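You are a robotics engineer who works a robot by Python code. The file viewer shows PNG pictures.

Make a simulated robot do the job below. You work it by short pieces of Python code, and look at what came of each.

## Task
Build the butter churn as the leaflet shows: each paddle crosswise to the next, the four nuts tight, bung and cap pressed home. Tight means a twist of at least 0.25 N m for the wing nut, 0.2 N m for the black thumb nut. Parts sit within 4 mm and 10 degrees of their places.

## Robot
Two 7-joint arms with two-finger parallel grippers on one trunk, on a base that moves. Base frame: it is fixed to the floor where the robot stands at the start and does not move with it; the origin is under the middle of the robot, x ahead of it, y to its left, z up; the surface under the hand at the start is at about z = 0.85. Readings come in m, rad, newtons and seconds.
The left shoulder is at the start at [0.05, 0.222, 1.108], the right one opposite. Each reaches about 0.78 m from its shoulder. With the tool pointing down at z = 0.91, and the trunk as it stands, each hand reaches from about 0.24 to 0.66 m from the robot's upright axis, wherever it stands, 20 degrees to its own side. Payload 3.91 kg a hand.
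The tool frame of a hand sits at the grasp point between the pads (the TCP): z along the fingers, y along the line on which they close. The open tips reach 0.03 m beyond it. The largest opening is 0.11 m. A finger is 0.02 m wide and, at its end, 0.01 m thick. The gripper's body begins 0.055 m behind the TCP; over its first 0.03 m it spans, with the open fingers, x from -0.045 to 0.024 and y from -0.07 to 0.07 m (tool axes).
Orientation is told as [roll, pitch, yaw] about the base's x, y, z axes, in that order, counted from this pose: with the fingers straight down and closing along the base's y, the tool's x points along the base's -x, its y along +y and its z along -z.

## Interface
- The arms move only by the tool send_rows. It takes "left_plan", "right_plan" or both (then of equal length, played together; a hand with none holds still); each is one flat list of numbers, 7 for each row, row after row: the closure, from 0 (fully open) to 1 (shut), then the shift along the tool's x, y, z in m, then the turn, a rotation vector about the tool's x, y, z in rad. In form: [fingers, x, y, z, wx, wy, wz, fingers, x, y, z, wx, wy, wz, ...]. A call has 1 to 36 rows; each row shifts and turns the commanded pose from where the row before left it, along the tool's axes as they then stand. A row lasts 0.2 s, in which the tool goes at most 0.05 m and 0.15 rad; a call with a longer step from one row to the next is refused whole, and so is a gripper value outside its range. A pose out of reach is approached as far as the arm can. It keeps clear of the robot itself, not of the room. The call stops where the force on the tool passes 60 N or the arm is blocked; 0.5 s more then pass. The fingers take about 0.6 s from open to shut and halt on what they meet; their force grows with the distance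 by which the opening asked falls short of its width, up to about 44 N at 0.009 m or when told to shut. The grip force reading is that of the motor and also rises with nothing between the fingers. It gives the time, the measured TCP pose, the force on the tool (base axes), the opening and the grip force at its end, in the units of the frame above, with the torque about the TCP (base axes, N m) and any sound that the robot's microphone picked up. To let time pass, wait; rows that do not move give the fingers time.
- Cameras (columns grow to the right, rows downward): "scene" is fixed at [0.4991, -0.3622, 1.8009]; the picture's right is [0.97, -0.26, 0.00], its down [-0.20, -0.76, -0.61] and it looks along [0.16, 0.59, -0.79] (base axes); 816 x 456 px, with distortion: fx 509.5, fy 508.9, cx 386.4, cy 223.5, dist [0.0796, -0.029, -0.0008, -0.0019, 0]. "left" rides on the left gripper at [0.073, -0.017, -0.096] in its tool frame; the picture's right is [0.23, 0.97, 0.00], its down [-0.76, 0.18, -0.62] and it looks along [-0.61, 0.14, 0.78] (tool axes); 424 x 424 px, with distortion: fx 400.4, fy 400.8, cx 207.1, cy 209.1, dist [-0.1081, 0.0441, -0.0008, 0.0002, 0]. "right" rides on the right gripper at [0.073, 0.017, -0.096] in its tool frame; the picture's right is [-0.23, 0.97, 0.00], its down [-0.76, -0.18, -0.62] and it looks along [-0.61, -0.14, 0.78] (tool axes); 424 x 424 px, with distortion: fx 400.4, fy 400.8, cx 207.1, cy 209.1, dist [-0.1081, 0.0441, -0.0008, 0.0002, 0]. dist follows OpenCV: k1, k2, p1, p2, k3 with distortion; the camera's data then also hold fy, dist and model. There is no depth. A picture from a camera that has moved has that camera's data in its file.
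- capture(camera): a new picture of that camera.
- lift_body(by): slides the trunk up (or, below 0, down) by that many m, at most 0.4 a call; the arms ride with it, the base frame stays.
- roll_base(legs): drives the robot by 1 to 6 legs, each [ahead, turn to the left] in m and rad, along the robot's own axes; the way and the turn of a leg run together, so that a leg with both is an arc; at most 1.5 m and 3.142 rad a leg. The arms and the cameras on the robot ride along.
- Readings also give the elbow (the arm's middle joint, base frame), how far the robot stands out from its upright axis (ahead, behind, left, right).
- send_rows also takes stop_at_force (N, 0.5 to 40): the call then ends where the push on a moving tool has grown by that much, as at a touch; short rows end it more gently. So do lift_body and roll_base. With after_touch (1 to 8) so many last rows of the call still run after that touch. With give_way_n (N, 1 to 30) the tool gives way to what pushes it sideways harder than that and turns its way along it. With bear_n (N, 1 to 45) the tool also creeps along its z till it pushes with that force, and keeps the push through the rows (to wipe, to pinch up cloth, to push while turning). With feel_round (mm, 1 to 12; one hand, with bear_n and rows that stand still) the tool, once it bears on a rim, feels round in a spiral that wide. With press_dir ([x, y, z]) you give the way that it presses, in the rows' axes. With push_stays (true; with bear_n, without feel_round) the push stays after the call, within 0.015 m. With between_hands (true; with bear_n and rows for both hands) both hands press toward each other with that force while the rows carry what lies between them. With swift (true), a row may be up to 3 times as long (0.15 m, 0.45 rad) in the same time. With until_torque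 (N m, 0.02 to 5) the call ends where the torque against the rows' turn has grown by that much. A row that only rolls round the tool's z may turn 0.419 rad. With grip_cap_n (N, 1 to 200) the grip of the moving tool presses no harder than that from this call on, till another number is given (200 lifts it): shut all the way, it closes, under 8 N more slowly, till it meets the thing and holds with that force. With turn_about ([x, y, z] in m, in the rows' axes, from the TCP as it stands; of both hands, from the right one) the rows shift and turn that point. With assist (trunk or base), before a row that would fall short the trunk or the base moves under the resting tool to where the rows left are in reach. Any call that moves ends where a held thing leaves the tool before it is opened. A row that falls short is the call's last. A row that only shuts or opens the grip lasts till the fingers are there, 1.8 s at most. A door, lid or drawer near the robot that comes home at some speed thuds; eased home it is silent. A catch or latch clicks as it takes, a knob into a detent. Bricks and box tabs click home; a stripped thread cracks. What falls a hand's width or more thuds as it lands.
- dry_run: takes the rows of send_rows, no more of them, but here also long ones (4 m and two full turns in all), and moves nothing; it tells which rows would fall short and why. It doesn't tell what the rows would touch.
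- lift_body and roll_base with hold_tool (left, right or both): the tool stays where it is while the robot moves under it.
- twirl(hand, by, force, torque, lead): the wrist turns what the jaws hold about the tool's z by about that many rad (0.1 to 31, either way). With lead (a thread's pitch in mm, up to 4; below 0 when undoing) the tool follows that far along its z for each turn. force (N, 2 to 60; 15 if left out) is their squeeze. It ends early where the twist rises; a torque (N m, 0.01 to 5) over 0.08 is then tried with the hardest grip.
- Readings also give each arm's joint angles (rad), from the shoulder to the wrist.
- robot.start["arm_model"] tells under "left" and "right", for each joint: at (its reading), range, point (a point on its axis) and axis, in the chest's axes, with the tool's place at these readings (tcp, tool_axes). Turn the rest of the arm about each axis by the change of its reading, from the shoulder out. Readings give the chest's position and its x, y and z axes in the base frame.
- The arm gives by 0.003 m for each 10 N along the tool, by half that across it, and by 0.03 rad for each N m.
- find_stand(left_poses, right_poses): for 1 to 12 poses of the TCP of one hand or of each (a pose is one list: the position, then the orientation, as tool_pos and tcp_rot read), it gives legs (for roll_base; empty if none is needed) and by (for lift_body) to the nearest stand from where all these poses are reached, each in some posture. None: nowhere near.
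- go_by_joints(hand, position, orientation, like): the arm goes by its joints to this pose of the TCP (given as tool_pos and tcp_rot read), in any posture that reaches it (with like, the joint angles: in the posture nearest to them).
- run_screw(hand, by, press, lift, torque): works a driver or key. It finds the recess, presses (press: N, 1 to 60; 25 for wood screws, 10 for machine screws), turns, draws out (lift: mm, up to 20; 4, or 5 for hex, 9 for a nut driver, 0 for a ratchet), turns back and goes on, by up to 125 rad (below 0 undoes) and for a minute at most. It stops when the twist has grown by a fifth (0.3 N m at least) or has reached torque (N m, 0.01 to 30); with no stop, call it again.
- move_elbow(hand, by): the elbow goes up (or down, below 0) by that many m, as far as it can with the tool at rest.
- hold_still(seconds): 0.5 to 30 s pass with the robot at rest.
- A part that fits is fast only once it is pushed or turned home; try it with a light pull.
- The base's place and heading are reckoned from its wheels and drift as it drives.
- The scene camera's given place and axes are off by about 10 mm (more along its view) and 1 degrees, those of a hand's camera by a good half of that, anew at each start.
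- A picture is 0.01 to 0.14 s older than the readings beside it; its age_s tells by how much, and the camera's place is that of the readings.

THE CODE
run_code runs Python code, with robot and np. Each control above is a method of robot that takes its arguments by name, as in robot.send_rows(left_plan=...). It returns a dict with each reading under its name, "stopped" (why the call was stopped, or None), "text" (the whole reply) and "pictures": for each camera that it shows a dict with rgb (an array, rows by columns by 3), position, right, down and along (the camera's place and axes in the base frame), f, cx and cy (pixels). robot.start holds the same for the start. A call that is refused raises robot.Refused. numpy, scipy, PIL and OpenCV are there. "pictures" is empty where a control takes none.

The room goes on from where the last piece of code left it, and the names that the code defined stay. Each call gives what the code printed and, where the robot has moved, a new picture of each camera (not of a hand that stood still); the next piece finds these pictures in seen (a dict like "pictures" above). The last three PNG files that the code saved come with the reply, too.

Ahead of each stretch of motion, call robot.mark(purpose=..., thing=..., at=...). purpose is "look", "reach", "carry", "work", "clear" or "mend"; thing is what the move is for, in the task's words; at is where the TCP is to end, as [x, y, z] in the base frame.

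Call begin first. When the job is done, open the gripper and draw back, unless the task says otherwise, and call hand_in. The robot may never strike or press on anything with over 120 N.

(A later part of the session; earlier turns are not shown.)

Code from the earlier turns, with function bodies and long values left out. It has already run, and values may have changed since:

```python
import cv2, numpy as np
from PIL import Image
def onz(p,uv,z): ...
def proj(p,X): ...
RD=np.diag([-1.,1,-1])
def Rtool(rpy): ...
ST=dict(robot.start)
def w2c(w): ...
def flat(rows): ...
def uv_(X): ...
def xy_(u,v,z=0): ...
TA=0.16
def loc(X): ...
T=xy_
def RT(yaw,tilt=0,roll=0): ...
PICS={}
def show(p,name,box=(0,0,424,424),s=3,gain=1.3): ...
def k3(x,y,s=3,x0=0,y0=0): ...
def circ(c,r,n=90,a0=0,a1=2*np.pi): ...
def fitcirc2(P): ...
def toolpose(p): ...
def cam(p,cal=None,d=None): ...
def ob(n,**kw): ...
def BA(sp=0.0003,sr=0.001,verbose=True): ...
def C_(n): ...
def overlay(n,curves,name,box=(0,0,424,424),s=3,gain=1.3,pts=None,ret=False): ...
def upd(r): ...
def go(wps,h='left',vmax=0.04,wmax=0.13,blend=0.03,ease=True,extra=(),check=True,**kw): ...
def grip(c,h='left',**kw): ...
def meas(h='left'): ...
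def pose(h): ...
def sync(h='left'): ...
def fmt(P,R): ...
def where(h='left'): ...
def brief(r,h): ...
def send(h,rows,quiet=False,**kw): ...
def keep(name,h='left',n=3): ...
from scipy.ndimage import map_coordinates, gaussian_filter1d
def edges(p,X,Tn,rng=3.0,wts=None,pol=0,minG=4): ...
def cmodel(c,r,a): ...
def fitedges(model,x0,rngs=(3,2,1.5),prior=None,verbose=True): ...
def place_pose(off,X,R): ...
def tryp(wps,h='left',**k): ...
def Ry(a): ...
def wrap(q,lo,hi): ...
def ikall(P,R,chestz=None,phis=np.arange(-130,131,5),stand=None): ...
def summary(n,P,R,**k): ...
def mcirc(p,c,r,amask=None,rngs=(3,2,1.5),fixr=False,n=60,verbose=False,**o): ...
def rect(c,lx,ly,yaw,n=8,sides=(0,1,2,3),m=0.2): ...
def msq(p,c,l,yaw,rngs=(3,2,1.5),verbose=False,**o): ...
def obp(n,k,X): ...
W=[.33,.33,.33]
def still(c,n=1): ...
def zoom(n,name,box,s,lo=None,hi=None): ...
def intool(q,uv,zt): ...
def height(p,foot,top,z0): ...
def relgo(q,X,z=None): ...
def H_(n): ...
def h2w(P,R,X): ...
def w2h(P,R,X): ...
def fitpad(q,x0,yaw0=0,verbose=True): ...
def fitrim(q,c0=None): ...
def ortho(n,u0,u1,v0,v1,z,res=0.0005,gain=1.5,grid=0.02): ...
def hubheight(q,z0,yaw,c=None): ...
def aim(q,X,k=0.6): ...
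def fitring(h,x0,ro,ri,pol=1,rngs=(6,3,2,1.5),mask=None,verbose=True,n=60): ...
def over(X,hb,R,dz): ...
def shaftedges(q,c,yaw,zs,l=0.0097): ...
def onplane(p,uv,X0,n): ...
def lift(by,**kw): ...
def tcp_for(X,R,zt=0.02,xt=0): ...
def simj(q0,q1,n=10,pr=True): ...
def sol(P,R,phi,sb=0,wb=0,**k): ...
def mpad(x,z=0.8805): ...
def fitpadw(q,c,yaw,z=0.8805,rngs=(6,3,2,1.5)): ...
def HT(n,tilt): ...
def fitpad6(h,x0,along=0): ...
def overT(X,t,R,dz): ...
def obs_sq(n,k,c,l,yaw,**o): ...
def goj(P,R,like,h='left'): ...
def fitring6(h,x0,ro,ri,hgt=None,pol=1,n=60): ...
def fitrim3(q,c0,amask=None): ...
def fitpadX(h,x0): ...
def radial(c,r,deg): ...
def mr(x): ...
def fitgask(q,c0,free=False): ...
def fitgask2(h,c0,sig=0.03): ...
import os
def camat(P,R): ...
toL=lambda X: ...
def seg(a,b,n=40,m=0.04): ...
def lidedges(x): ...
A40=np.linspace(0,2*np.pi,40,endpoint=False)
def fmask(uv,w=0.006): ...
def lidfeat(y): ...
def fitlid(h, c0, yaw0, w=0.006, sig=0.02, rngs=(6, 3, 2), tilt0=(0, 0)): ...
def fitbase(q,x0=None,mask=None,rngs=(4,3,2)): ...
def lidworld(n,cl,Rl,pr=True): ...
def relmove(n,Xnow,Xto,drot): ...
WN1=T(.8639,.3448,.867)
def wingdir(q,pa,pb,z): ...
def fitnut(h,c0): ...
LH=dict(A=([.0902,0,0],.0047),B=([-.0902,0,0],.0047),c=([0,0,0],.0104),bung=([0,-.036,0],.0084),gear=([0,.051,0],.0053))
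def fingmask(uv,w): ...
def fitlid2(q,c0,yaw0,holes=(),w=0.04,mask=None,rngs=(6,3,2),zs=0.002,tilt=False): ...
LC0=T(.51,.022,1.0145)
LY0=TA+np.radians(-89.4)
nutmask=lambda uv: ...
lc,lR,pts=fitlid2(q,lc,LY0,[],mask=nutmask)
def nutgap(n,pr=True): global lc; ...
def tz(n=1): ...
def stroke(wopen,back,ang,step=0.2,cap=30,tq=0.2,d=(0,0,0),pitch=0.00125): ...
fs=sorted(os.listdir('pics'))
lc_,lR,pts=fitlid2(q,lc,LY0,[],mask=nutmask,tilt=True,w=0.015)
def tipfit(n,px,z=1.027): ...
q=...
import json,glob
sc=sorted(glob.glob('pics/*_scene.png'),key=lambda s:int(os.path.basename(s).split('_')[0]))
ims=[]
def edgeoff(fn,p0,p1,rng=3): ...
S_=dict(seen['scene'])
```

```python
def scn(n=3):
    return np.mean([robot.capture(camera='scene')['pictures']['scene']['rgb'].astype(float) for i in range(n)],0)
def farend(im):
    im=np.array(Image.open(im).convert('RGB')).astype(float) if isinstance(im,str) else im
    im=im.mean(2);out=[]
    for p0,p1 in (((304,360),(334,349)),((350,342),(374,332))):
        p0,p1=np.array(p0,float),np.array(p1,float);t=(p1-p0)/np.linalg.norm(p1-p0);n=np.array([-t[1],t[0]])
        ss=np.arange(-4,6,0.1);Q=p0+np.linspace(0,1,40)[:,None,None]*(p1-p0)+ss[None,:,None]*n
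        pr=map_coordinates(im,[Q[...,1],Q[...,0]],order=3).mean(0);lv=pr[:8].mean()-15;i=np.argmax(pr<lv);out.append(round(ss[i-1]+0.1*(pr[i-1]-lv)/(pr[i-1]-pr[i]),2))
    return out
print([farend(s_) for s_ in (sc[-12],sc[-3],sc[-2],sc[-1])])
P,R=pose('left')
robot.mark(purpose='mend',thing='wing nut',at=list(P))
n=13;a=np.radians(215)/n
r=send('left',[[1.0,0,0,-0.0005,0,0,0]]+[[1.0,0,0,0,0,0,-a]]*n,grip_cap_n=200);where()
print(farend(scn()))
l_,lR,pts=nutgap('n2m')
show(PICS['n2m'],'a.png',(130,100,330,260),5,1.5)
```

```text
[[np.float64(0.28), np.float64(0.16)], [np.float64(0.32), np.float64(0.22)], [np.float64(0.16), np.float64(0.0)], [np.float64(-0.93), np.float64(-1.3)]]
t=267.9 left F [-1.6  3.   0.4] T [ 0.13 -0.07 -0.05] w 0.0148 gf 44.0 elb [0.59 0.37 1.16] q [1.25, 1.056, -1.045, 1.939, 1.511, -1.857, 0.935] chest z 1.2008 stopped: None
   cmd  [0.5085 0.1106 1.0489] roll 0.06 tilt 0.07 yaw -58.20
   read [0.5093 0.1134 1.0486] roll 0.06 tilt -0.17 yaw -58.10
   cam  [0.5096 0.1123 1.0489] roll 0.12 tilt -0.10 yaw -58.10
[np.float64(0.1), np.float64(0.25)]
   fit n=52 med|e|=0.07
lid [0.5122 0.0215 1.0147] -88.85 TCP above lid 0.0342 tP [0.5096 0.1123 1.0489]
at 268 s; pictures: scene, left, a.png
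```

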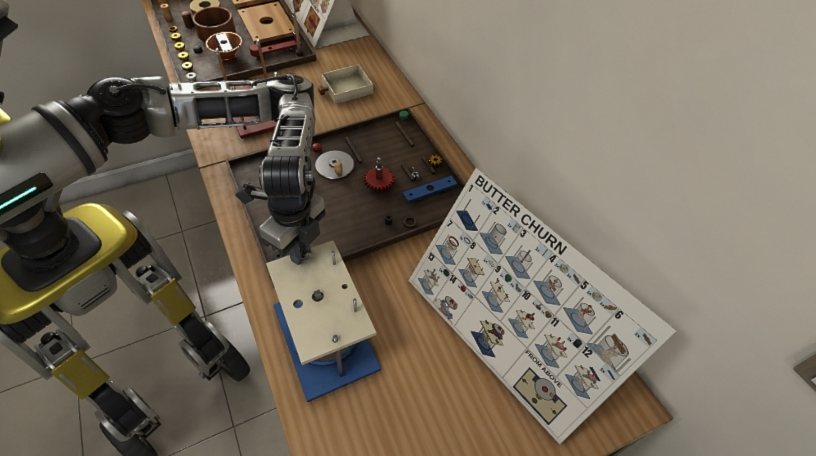

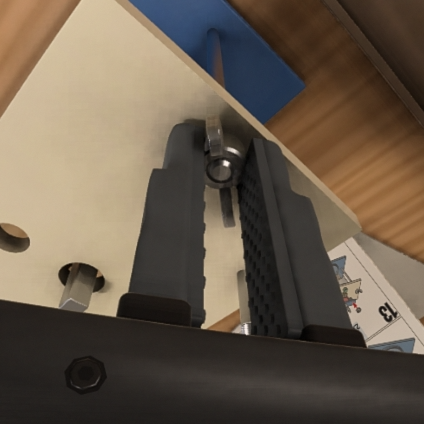

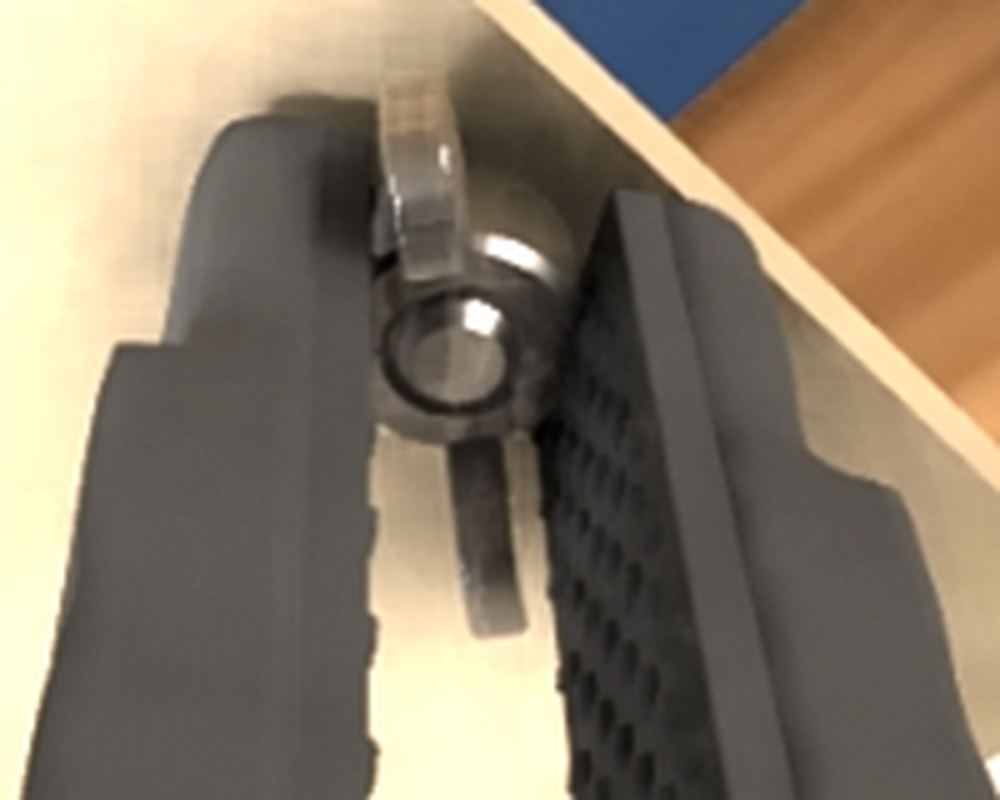

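```python
q=C_('n2m')
m_,wd=wingdir(q,k3(432,255,5,130,100),k3(497,622,5,130,100),1.0345);print(uv_(m_),np.degrees(wd-TA));NUT1=dict(c=m_,wd=wd)
print('tip',uv_(tipfit('n2m',k3(457,365,5,130,100))[0]))
q=C_('s2');uv=proj(q,WN1)
for n in ('s2','jar_g'):
    q=C_(n);uv=proj(q,WN1);d=(WN1-q['position'])@q['along'];hw=int(0.03*400/d)
    pts_={'s2':((68,157),(218,181)),'jar_g':((364-300,160),(510-300,182))}[n]
    px=[(uv[0]+(x-149.5)*2*hw/300,uv[1]+(y-149.5)*2*hw/300) for x,y in pts_]
    m_,wd=wingdir(q,px[0],px[1],0.877);print(n,uv_(m_),np.degrees(wd-TA))
P,R=pose('left')
for psi,tl in ((0,0),(0,5),(-180,0),(-180,-6)):
    Rp=RT(psi,tl);Pp=tcp_for([WN1[0]+0.002,WN1[1],0.873],Rp,0.02)
    tryp([(P+[0,0,0.05],R,0.5),(T(.7,.25,1.06),RT((psi-58)/2,0),0.5),(Pp+[0,0,0.05],Rp,0.5),(Pp,Rp,0.5)]);summary('%d %d'%(psi,tl),Pp,Rp)
```

```text
[0.5116 0.1108 1.0345] -35.56741914613884
tip [0.5103 0.1117 1.027 ]
s2 [0.8643 0.3459 0.877 ] 87.18021008055531
jar_g [0.8638 0.3452 0.877 ] 87.74002338291929
16 every row is in reach
0 0      | flip none | norm phi -130..130 best -130 m=0.36 q=[1.1, 0.8, 1.3, 0.4, -0.9, -1.5, -0.0] ez=1.12
16 every row is in reach
0 5      | flip none | norm phi -130..130 best -100 m=0.66 q=[1.2, 0.6, 1.7, 0.7, -1.3, -1.3, -0.2] ez=1.13
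20 every row is in reach
-180 0   | flip none | norm phi 35..130 best 90 m=0.18 q=[1.1, 1.2, -1.1, 0.4, 1.5, -1.4, -2.8] ez=1.14
20 every row is in reach
-180 -6  | flip none | norm phi -130..130 best 80 m=0.37 q=[1.0, 1.3, -1.2, 0.7, 1.6, -1.2, -2.6] ez=1.15
at 268 s; pictures: scene
```

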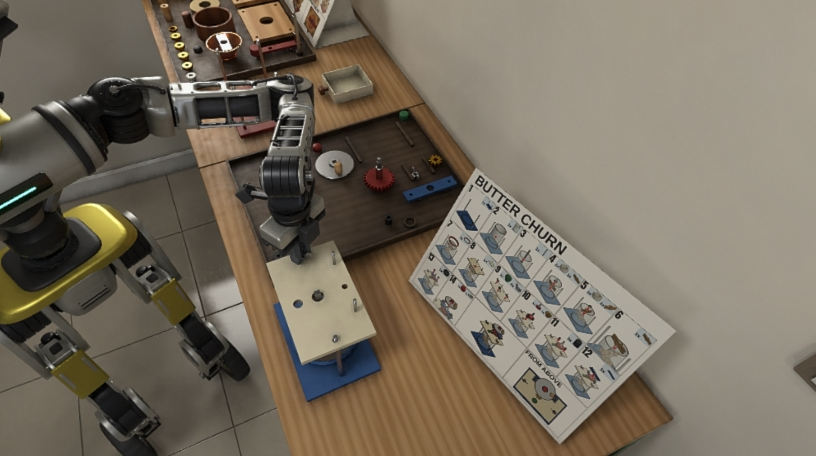

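```python
P,R=pose('left')
robot.mark(purpose='clear',thing='wing nut',at=list(P+[0,0,0.05]))
r=send('left',still(w2c(0.036),1))
Rp=RT(-2.5,0);Pp=np.array([WN1[0],WN1[1],0.896])+T(0.001,0.0007,0)
robot.mark(purpose='reach',thing='wing nut',at=list(Pp))
r=go([(P+[0,0,0.045],R,w2c(0.036)),(T(.68,.22,1.08),RT(-30,0),w2c(0.05)),(Pp+T(-0.005,0,0.085),Rp,w2c(0.052)),(Pp+[0,0,0.024],Rp,w2c(0.052),0.02)])
keep('n1a');show(PICS['n1a'],'a.png',s=2.5,gain=1.2)
print(farend(scn()))
```

```text
t=268.5 left F [-0.2  0.2 -0.4] T [-0.03 -0.01  0.03] w 0.0355 gf 0.1 elb [0.6  0.37 1.16] q [1.253, 1.052, -1.045, 1.941, 1.504, -1.859, 0.941] chest z 1.2008 stopped: None
t=272.4 left F [-0.2  0.4  1.1] T [-0.01 -0.04  0.01] w 0.0517 gf 0.1 elb [0.6  0.43 1.15] q [1.107, 1.244, -1.164, 0.529, 1.529, -1.428, 0.332] chest z 1.1941 stopped: None
   cmd  [0.8649 0.3455 0.92  ] roll 0.00 tilt -0.00 yaw -2.50
   read [0.8673 0.3485 0.9193] roll -0.11 tilt 0.06 yaw -2.52
   cam  [0.8657 0.3478 0.9198] roll -0.11 tilt 0.17 yaw -2.45
[np.float64(0.07), np.float64(0.19)]
at 272 s; pictures: scene, left, a.png
```

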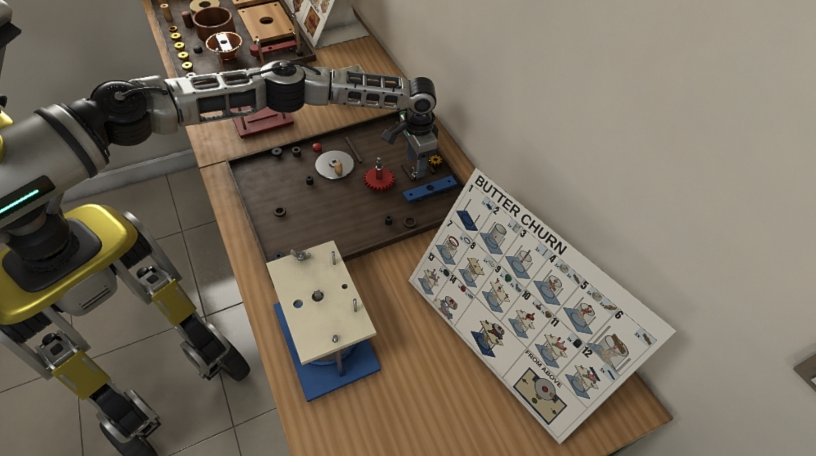

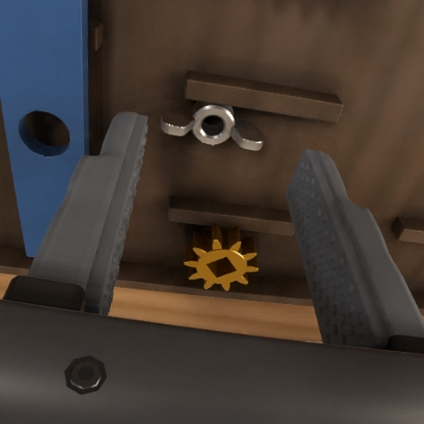

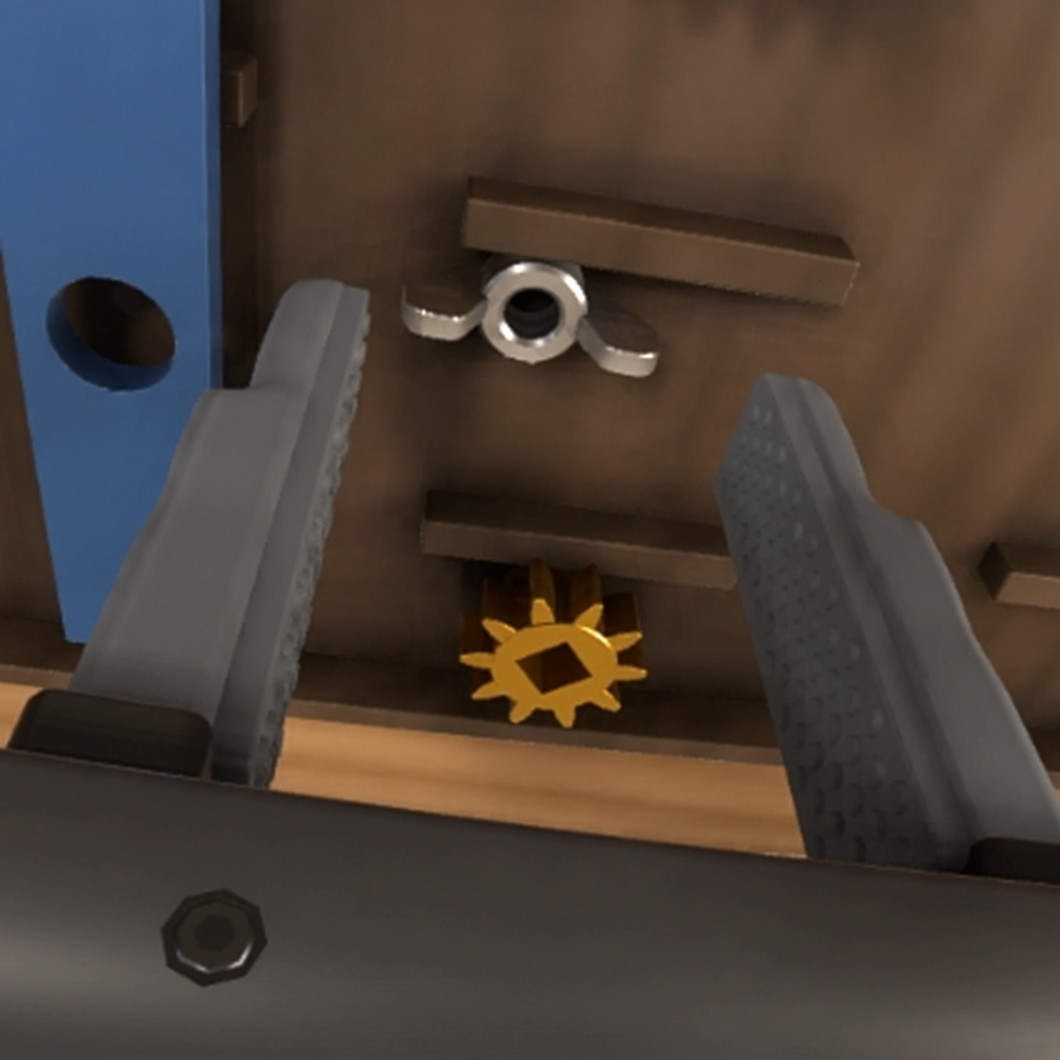

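```python
q=C_('n1a')
x,pts=fitnut(q,onz(q,k3(534,313,2.5),0.8676));print('nut',uv_(x));WN1=x
m_,wd=wingdir(q,k3(441,326,2.5),k3(628,362,2.5),0.877);print(uv_(m_),np.degrees(wd-TA))
for z in (0.8645,0.8665,0.868):
    print(z,[uv_(onz(q,k3(*p,2.5),z)) for p in ((463,246),(846,305),(858,264),(466,197))])
print('foot',[uv_(onz(q,k3(*p,2.5),0.8565)) for p in ((470,177),(847,237))])
show(PICS['n1a'],'a.png',(150,60,350,170),5,1.6)
print('tP',uv_(q['tP']))
```

```text
fit n=99 med|e|=0.20
nut [0.8654 0.345  0.8676]
[0.8655 0.3455 0.877 ] 88.39051644244802
0.8645 [array([0.8578, 0.333 , 0.8645]), array([0.856 , 0.3937, 0.8645]), array([0.8491, 0.393 , 0.8645]), array([0.8502, 0.3322, 0.8645])]
0.8665 [array([0.8569, 0.3329, 0.8665]), array([0.8552, 0.3928, 0.8665]), array([0.8484, 0.3921, 0.8665]), array([0.8494, 0.3322, 0.8665])]
0.868 [array([0.8563, 0.3329, 0.868 ]), array([0.8546, 0.3922, 0.868 ]), array([0.8478, 0.3914, 0.868 ]), array([0.8489, 0.3322, 0.868 ])]
foot [array([0.85  , 0.3325, 0.8565]), array([0.8481, 0.393 , 0.8565])]
tP [0.8657 0.3478 0.9198]
at 272 s; pictures: a.png
```

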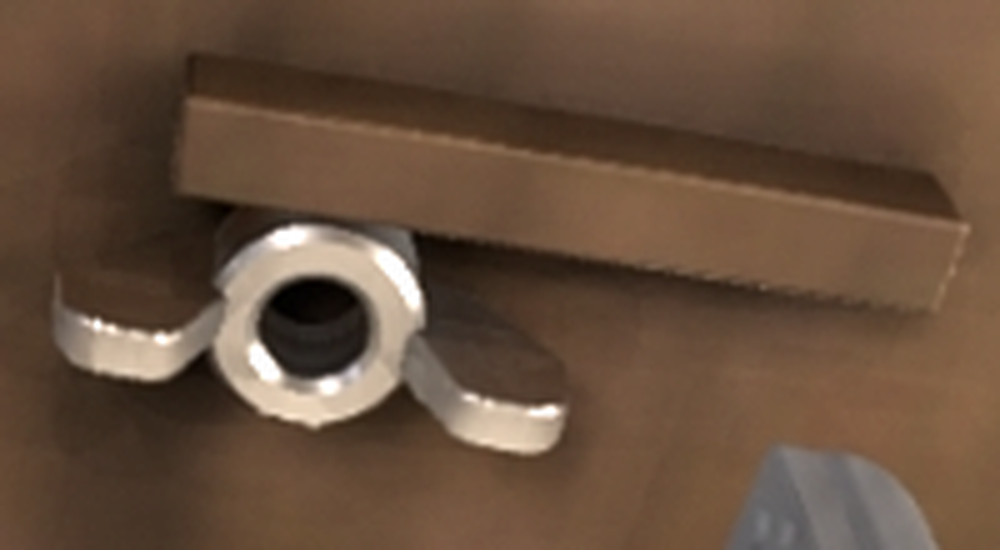

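```python
Rp=RT(np.degrees(wd-TA)-90,0);P,R=pose('left')
Pp=P+(np.array([WN1[0],WN1[1],0.8975])-q['tP'])*np.array([0.8,0.8,1])
r=go([(Pp+[0,0,0.012],Rp,w2c(0.049),0.006),(Pp,Rp,w2c(0.049),0.004)],blend=0,ease=False,stop_at_force=4)
keep('n1b');h=H_('n1b');q=C_('n1b')
x,pts=fitnut(q,WN1);print(uv_(x));nh=RD@q['tR'].T@(x-q['tP']);print('in hand',nh)
overlay('n1b',[],'a.png',(100,90,350,260),4,1.5,pts=pts)
```

```text
t=273.8 left F [ 0.1  0.2 -0.6] T [0.   0.01 0.01] w 0.0489 gf 0.0 elb [0.59 0.42 1.14] q [1.066, 1.201, -1.155, 0.475, 1.543, -1.388, 0.326] chest z 1.1941 stopped: None
   cmd  [0.8646 0.3433 0.8977] roll 0.00 tilt -0.00 yaw -1.61
   read [0.8653 0.3456 0.8998] roll -0.06 tilt 0.06 yaw -1.66
   cam  [0.8637 0.3455 0.8982] roll -0.02 tilt 0.08 yaw -1.57
   fit n=99 med|e|=0.22
[0.8643 0.3455 0.8669]
in hand [ 0.0005  0.0001 -0.0313]
at 274 s; pictures: scene, left, a.png
```

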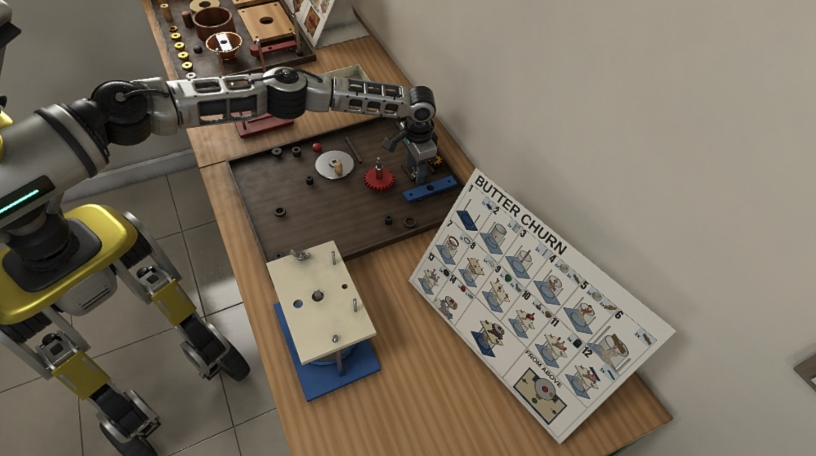

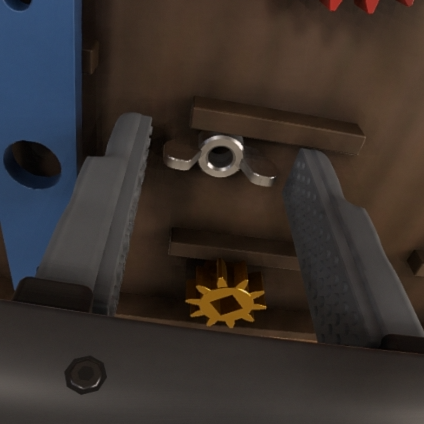

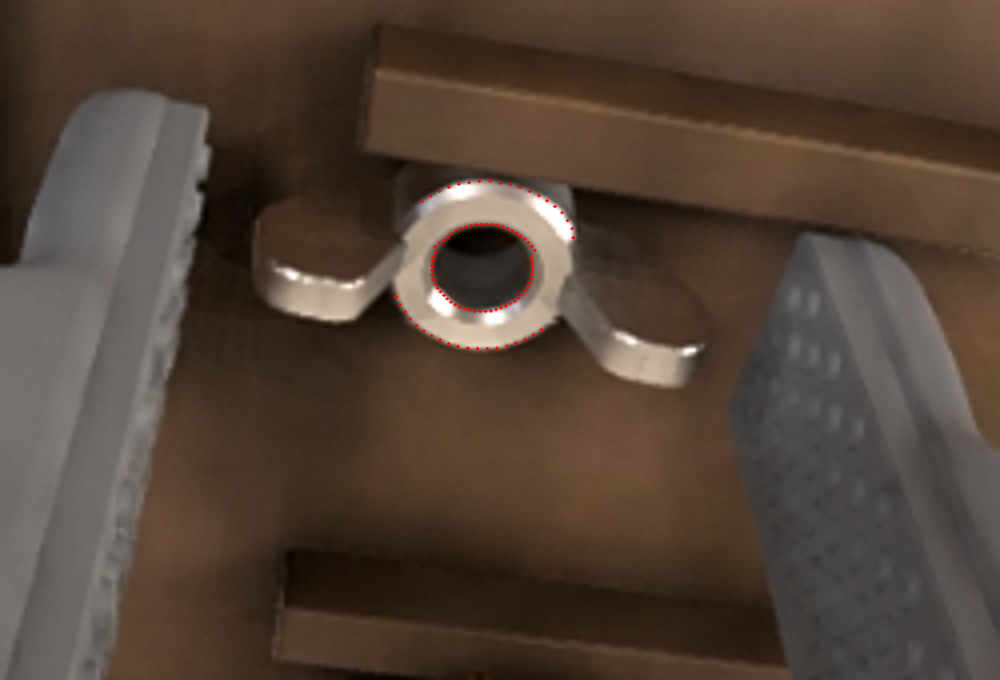

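```python
P,R=pose('left')
r=send('left',[[w2c(0.045),-0.0004,0,0.0015,0,0,0],[w2c(0.045),0,0,0,0,0,0]],quiet=True)
r=send('left',still(1.0,1),grip_cap_n=30)
keep('n1c');h=H_('n1c');x,pts=fitnut(h,[0,0,-0.030]);print('in hand',x);nh1=x
overlay(h,[],'a.png',(100,90,350,260),4,1.5,pts=pts)
assert 0.036<ST['left_grip_width']<0.041 and abs(x[0])<0.0015
sync();P,R=pose('left')
RF=T(.5115,-.0683,1.027);Rt=RT(58,0);Pt=RF+[0,0,-nh1[2]+0.0105+0.007]
robot.mark(purpose='carry',thing='wing nut',at=list(Pt-[0,0,0.013]))
r=go([(P+[0,0,0.03],R,1.0,0.015),(P+T(-0.02,-0.01,0.12),R,1.0),(T(.62,.12,1.12),RT(35,0),1.0),(Pt+[0,0,0.035],Rt,1.0),(Pt,Rt,1.0,0.012)])
keep('n1d');h=H_('n1d');x,pts=fitnut(h,nh1);print('in hand',x)
q=C_('n1d');lc,lR,pts2=fitlid2(q,LC0,LY0,['A'],mask=nutmask);print(uv_(lc),np.degrees(np.arctan2(lR[1,0],lR[0,0])-TA))
HA=lc+lR@LH['A'][0];print('hole',uv_(HA),'tP',uv_(q['tP']))
nb=q['tP']+q['tR']@(RD.T@(nh1+[0,0,-0.0105]));print('nut bottom',uv_(nb))
overlay('n1d',[cmodel(HA,0.0047,A40)[0],cmodel(HA,0.004,A40)[0],cmodel(nb,0.0083,A40)[0]],'b.png',(185,95,255,150),14,1.3)
```

```text
t=274.8 left F [-0.1  0.2  2.3] T [0.05 0.02 0.02] w 0.0386 gf 28.7 elb [0.59 0.42 1.14] q [1.073, 1.189, -1.157, 0.45, 1.538, -1.389, 0.316] chest z 1.1941 stopped: None
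   fit n=99 med|e|=0.23
in hand [-0.0001 -0.0001 -0.03  ]
t=279.5 left F [ 0.1 -0.  -0.9] T [-0.01  0.01 -0.03] w 0.0386 gf 28.6 elb [0.53 0.21 1.21] q [1.618, 0.475, -1.398, 1.045, 1.51, -1.763, 2.695] chest z 1.1934 stopped: None
   cmd  [ 0.5115 -0.0683  1.0745] roll 0.00 tilt -0.00 yaw 58.00
   read [ 0.5143 -0.0679  1.0745] roll 0.06 tilt 0.06 yaw 58.04
   cam  [ 0.5126 -0.0701  1.072 ] roll 0.16 tilt 0.11 yaw 57.93
   fit n=64 med|e|=0.52
in hand [-0.0001 -0.0001 -0.0301]
   fit n=157 med|e|=0.13
[0.5092 0.0219 1.0124] -89.74886406543771
hole [ 0.5096 -0.0683  1.0124] tP [ 0.5126 -0.0701  1.072 ]
nut bottom [ 0.5126 -0.0701  1.0315]
at 280 s; pictures: scene, left, a.png, b.png
```

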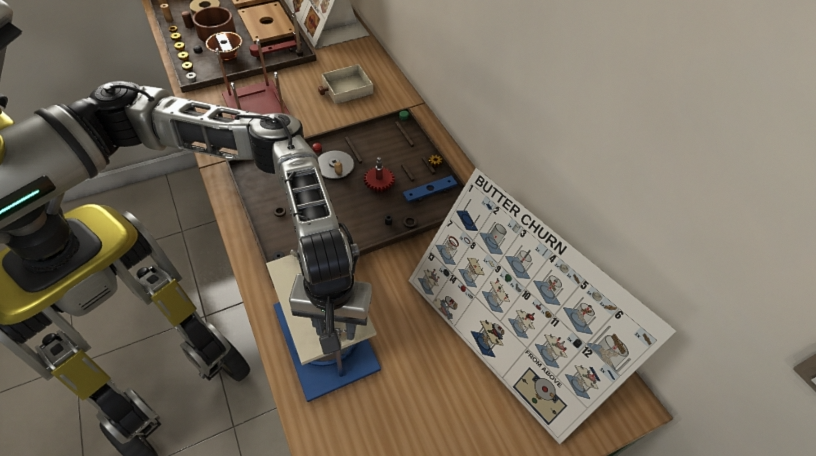

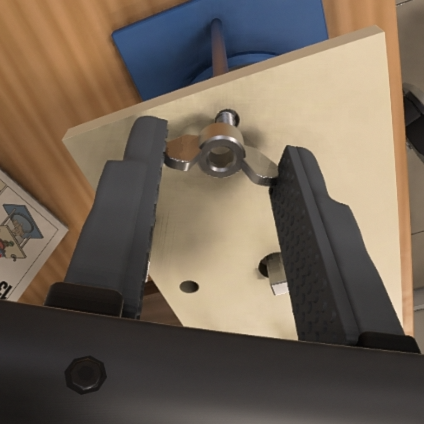

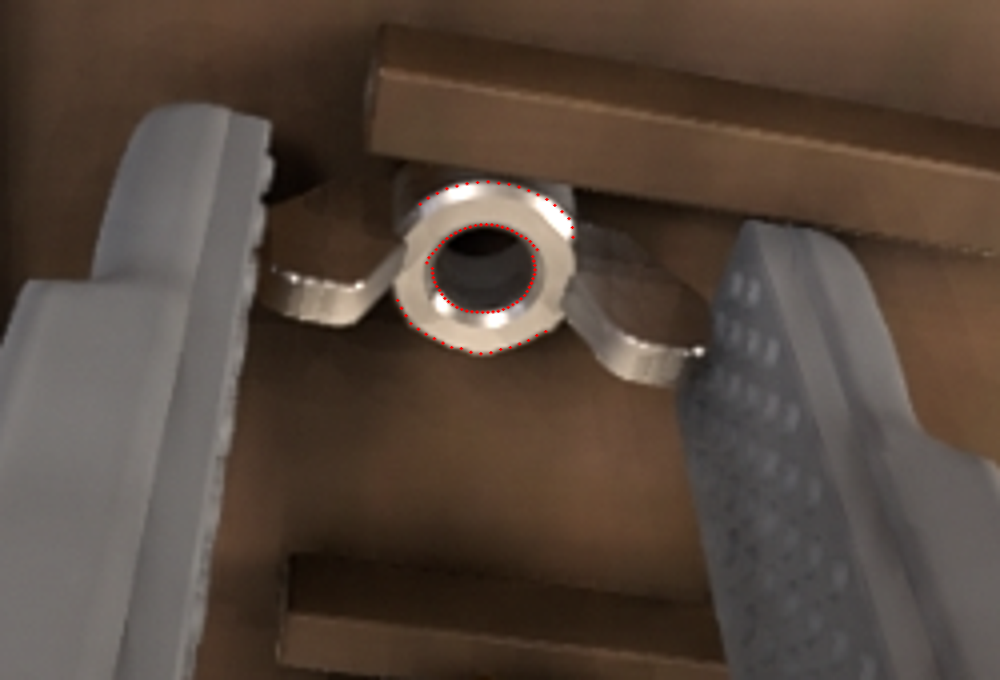

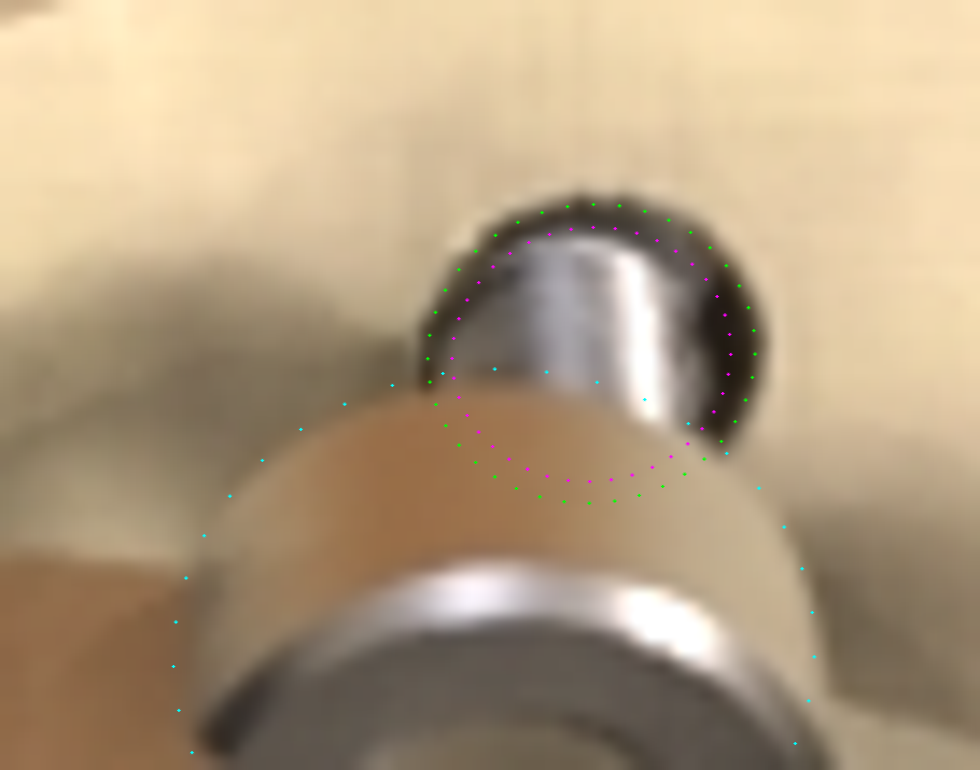

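```python
P,R=pose('left');d=T(-0.0021,0.0015,0)
r=go([(P+d+[0,0,-0.002],R,1.0,0.0015),(P+d+[0,0,-0.017],R,1.0,0.002)],blend=0,ease=False,stop_at_force=3)
keep('n1e');q=C_('n1e');lc,lR,pts=fitlid2(q,lc,LY0,[],mask=nutmask);print(uv_(lc),np.degrees(np.arctan2(lR[1,0],lR[0,0])-TA))
HA=lc+lR@LH['A'][0];nb=q['tP']+q['tR']@(RD.T@(nh1+[0,0,-0.010]));print('hole',uv_(HA),'nut bottom',uv_(nb),'gap',nb[2]-HA[2])
show(PICS['n1e'],'a.png',(150,90,300,200),7,1.3)
```

```text
t=282.2 left F [ 1.  -0.6 -0.5] T [-0.01  0.05  0.  ] w 0.0386 gf 28.8 elb [0.53 0.22 1.2 ] q [1.6, 0.489, -1.412, 1.075, 1.513, -1.735, 2.71] chest z 1.1934 stopped: stopped in row 10 (left hand): the force on the tool changed by as much as was asked; the commanded pose now lies on the row's line, as far along as the tool got
    stopped in row 10 (left hand): the force on the tool changed by as much as was asked; the commanded pose now lies on the row's line, as far along as the tool got
   cmd  [ 0.5108 -0.0676  1.0602] roll 0.09 tilt 0.06 yaw 57.99
   read [ 0.5119 -0.0671  1.0614] roll 0.06 tilt 0.06 yaw 58.04
   cam  [ 0.5097 -0.068   1.059 ] roll 0.12 tilt 0.07 yaw 57.93
   fit n=122 med|e|=0.10
[0.5087 0.0222 1.0137] -89.76822735246138
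hole [ 0.5091 -0.068   1.0137] nut bottom [ 0.5096 -0.068   1.019 ] gap 0.005296354547300153
at 282 s; pictures: scene, left, a.png
```

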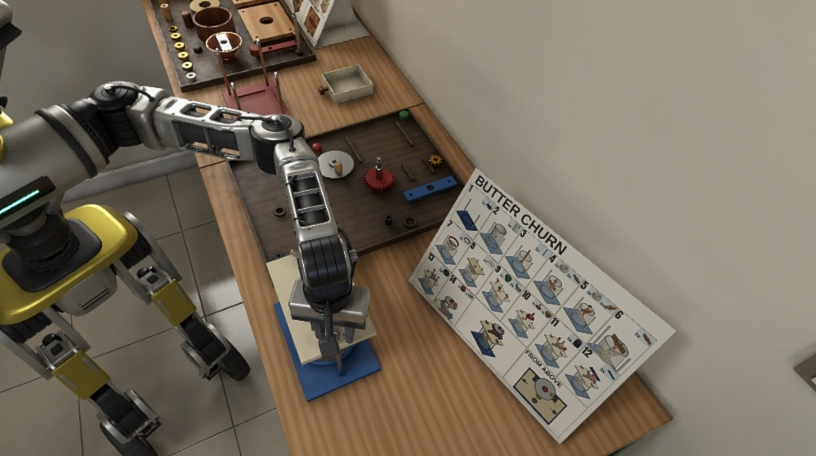

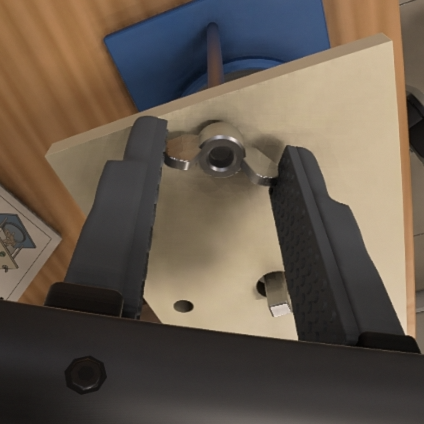

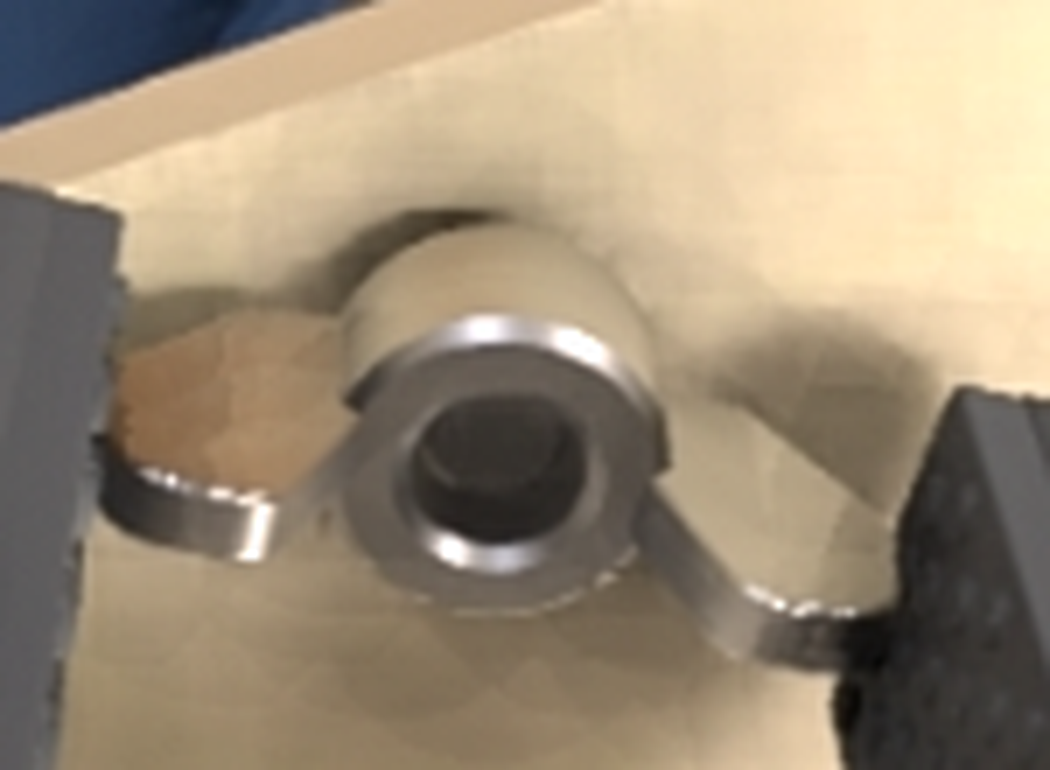

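```python
P,R=pose('left')
robot.mark(purpose='work',thing='wing nut',at=list(P))
a=np.radians(316);rows=[[1.0,0,0,0,0,0,x] for x in [0.15]+[(a-0.35)/14]*14+[0.2]]
print(robot.dry_run(left_plan=flat(rows))['text'][:200])
r=send('left',rows,bear_n=3,until_torque=0.15);where()
l_,lR,pts=nutgap('n1f');q=C_('n1f')
assert not r['stopped']
dz=0.0358-(q['tP'][2]-l_[2]);print(dz)
dz=float(np.clip(dz,-0.0095,-0.007))
r=stroke(0.049,np.radians(290),np.radians(290),step=0.40,cap=200,tq=0.15,d=(0,0,dz))
l_,lR,pts=nutgap('n1g')
show(PICS['n1f'],'a.png',(130,100,330,260),4,1.5)
show(PICS['n1g'],'b.png',(130,100,330,260),4,1.5)
```

```text
every row is in reach
t=286.0 left F [-0.   1.2  1.8] T [-0.02 -0.01  0.02] w 0.0386 gf 28.4 elb [0.53 0.22 1.19] q [1.552, 0.489, -1.321, 1.091, 1.44, -1.766, -2.801] chest z 1.1934 stopped: None
   cmd  [ 0.5111 -0.0679  1.06  ] roll 0.02 tilt -0.42 yaw 101.94
   read [ 0.5127 -0.0668  1.0607] roll 0.06 tilt -0.46 yaw 101.99
   cam  [ 0.5095 -0.069   1.0592] roll -0.02 tilt -0.39 yaw 101.90
   fit n=115 med|e|=0.12
lid [0.51   0.0213 1.0144] -90.57 TCP above lid 0.0448 tP [ 0.5095 -0.069   1.0592]
-0.009029519995579938
   gripped w 0.0147 43.9 F [0.2 0.2 0.7]
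t=293.0 P [ 0.5114 -0.0671  1.0491] yaw 102.1 F [-0.4 -0.   0.7] Tz 0.04 w 0.0147 q7 -2.805 elb z 1.1894 None
   fit n=74 med|e|=0.07
lid [0.5096 0.0212 1.016 ] -90.05 TCP above lid 0.0339 tP [ 0.5103 -0.0699  1.0499]
at 293 s; pictures: scene, left, a.png, b.png
```

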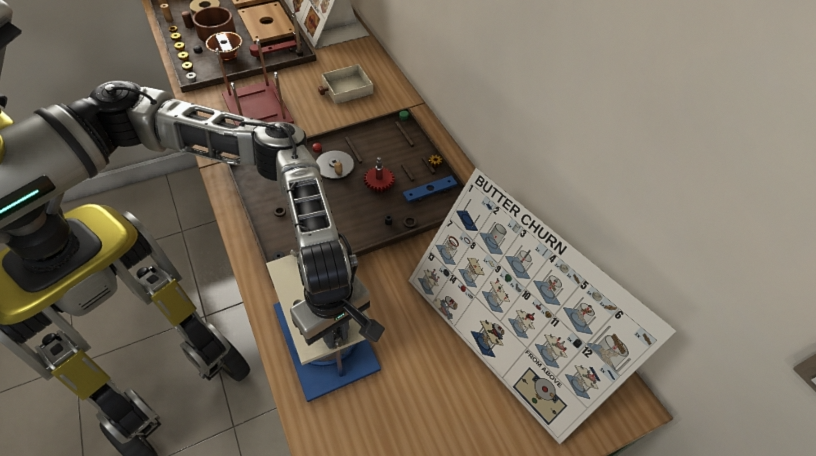

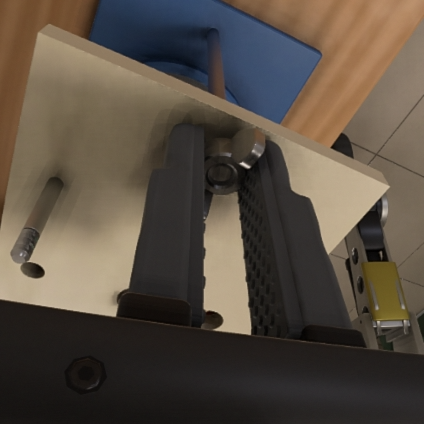

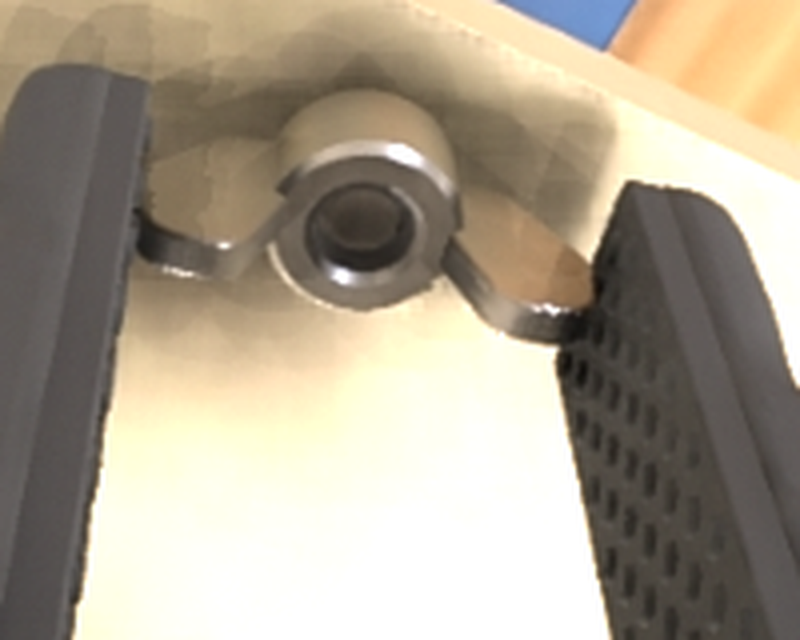

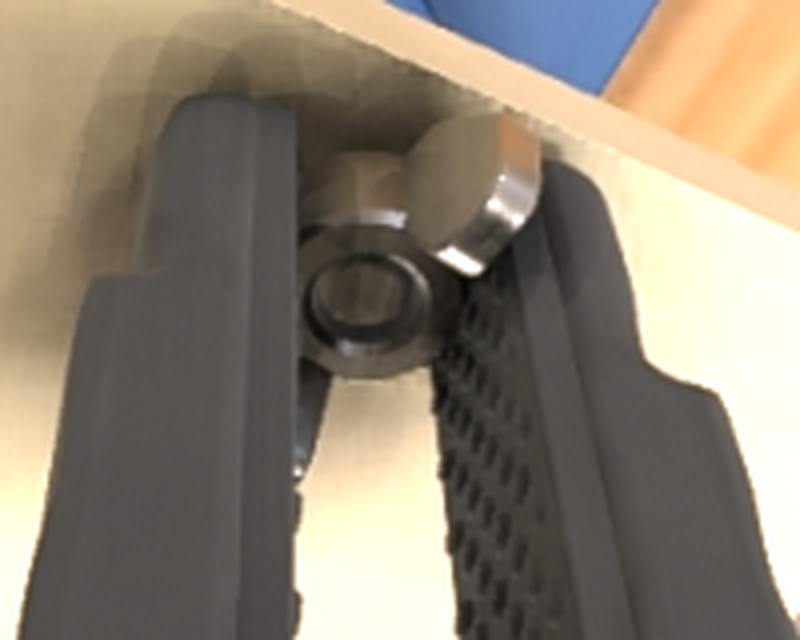

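```python
r=stroke(0.049,np.radians(315),np.radians(315),step=0.40,cap=200,tq=0.15,d=(0,0,0))
if not r['stopped']:
    r=stroke(0.049,np.radians(222),np.radians(222),step=0.40,cap=200,tq=0.15,d=(0,0,-0.0005))
keep('n1h');show(PICS['n1h'],'a.png',(130,100,330,260),5,1.5)
```

```text
gripped w 0.0146 43.7 F [ 0.3 -1.   1.2]
t=300.7 P [ 0.5122 -0.0676  1.0488] yaw 102.2 F [-1.1  0.3 -0.7] Tz 0.0 w 0.0146 q7 -2.8 elb z 1.1899 None
   gripped w 0.0152 43.8 F [-0.9 -0.1 -0.2]
t=306.5 P [ 0.5108 -0.0678  1.0477] yaw 101.9 F [-0.9  0.1 -0.2] Tz 0.06 w 0.0152 q7 -2.803 elb z 1.1863 None
at 307 s; pictures: scene, a.png
```

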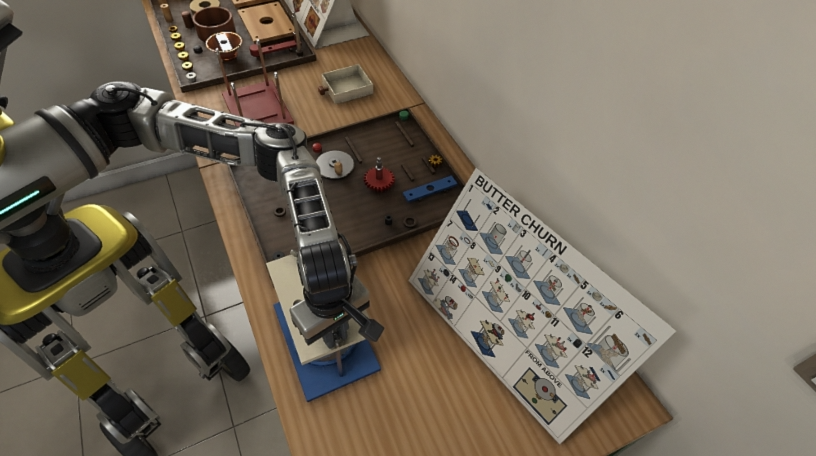

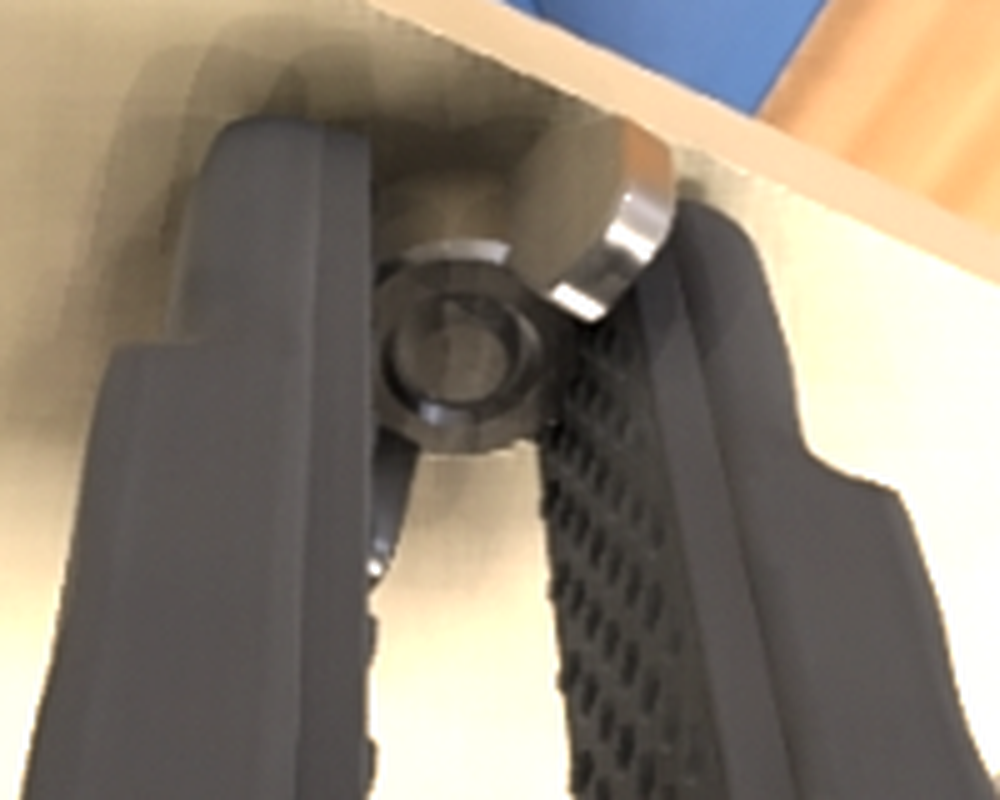

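```python
r=stroke(0.049,np.radians(320),np.radians(165),step=0.36,cap=200,tq=0.15,d=(0,0,-0.0003))
def slowturn(ang,tq,step=0.1,pitch=0.00125):
    n=int(np.ceil(ang/step));a=ang/n
    r=send('left',[[1.0,0,0,pitch*a/2/np.pi,0,0,a]]*n,quiet=True,until_torque=tq)
    P,R=np.array(r['left_tool_pos']),Rtool(r['left_tcp_rot'])
    print('t=%.1f'%r['t'],'P',uv_(P),'yaw %.1f'%np.degrees(np.arctan2(-R[1,0],-R[0,0])-TA),'F',uv_(r['left_force']).round(1),'T',uv_(r['left_wrist_torque']),'w',r['left_grip_width'],'q7',r['left_joint angles'][6],r['stopped'])
    print([l for l in r['text'].split('\n') if not l.startswith(('left_','right_','t:','trunk','robot x','stands','chest','left joints'))])
    return r
if not r['stopped']: r=slowturn(np.radians(155),0.3,0.11)
keep('n1i');show(PICS['n1i'],'a.png',(130,100,330,260),5,1.5)
```

```text
gripped w 0.0147 44.3 F [-2.2  1.5  0.5]
t=313.4 P [ 0.5109 -0.0675  1.0468] yaw -102.8 F [-0.5  1.  -1.6] Tz -0.03 w 0.0148 q7 -0.099 elb z 1.1789 None
t=319.1 P [ 0.511  -0.0679  1.0465] yaw 102.8 F [-2.6  0.5 -1.9] T [ 0.0545 -0.0392  0.25  ] w 0.0148 q7 -2.791 None
[]
at 319 s; pictures: scene, a.png
```

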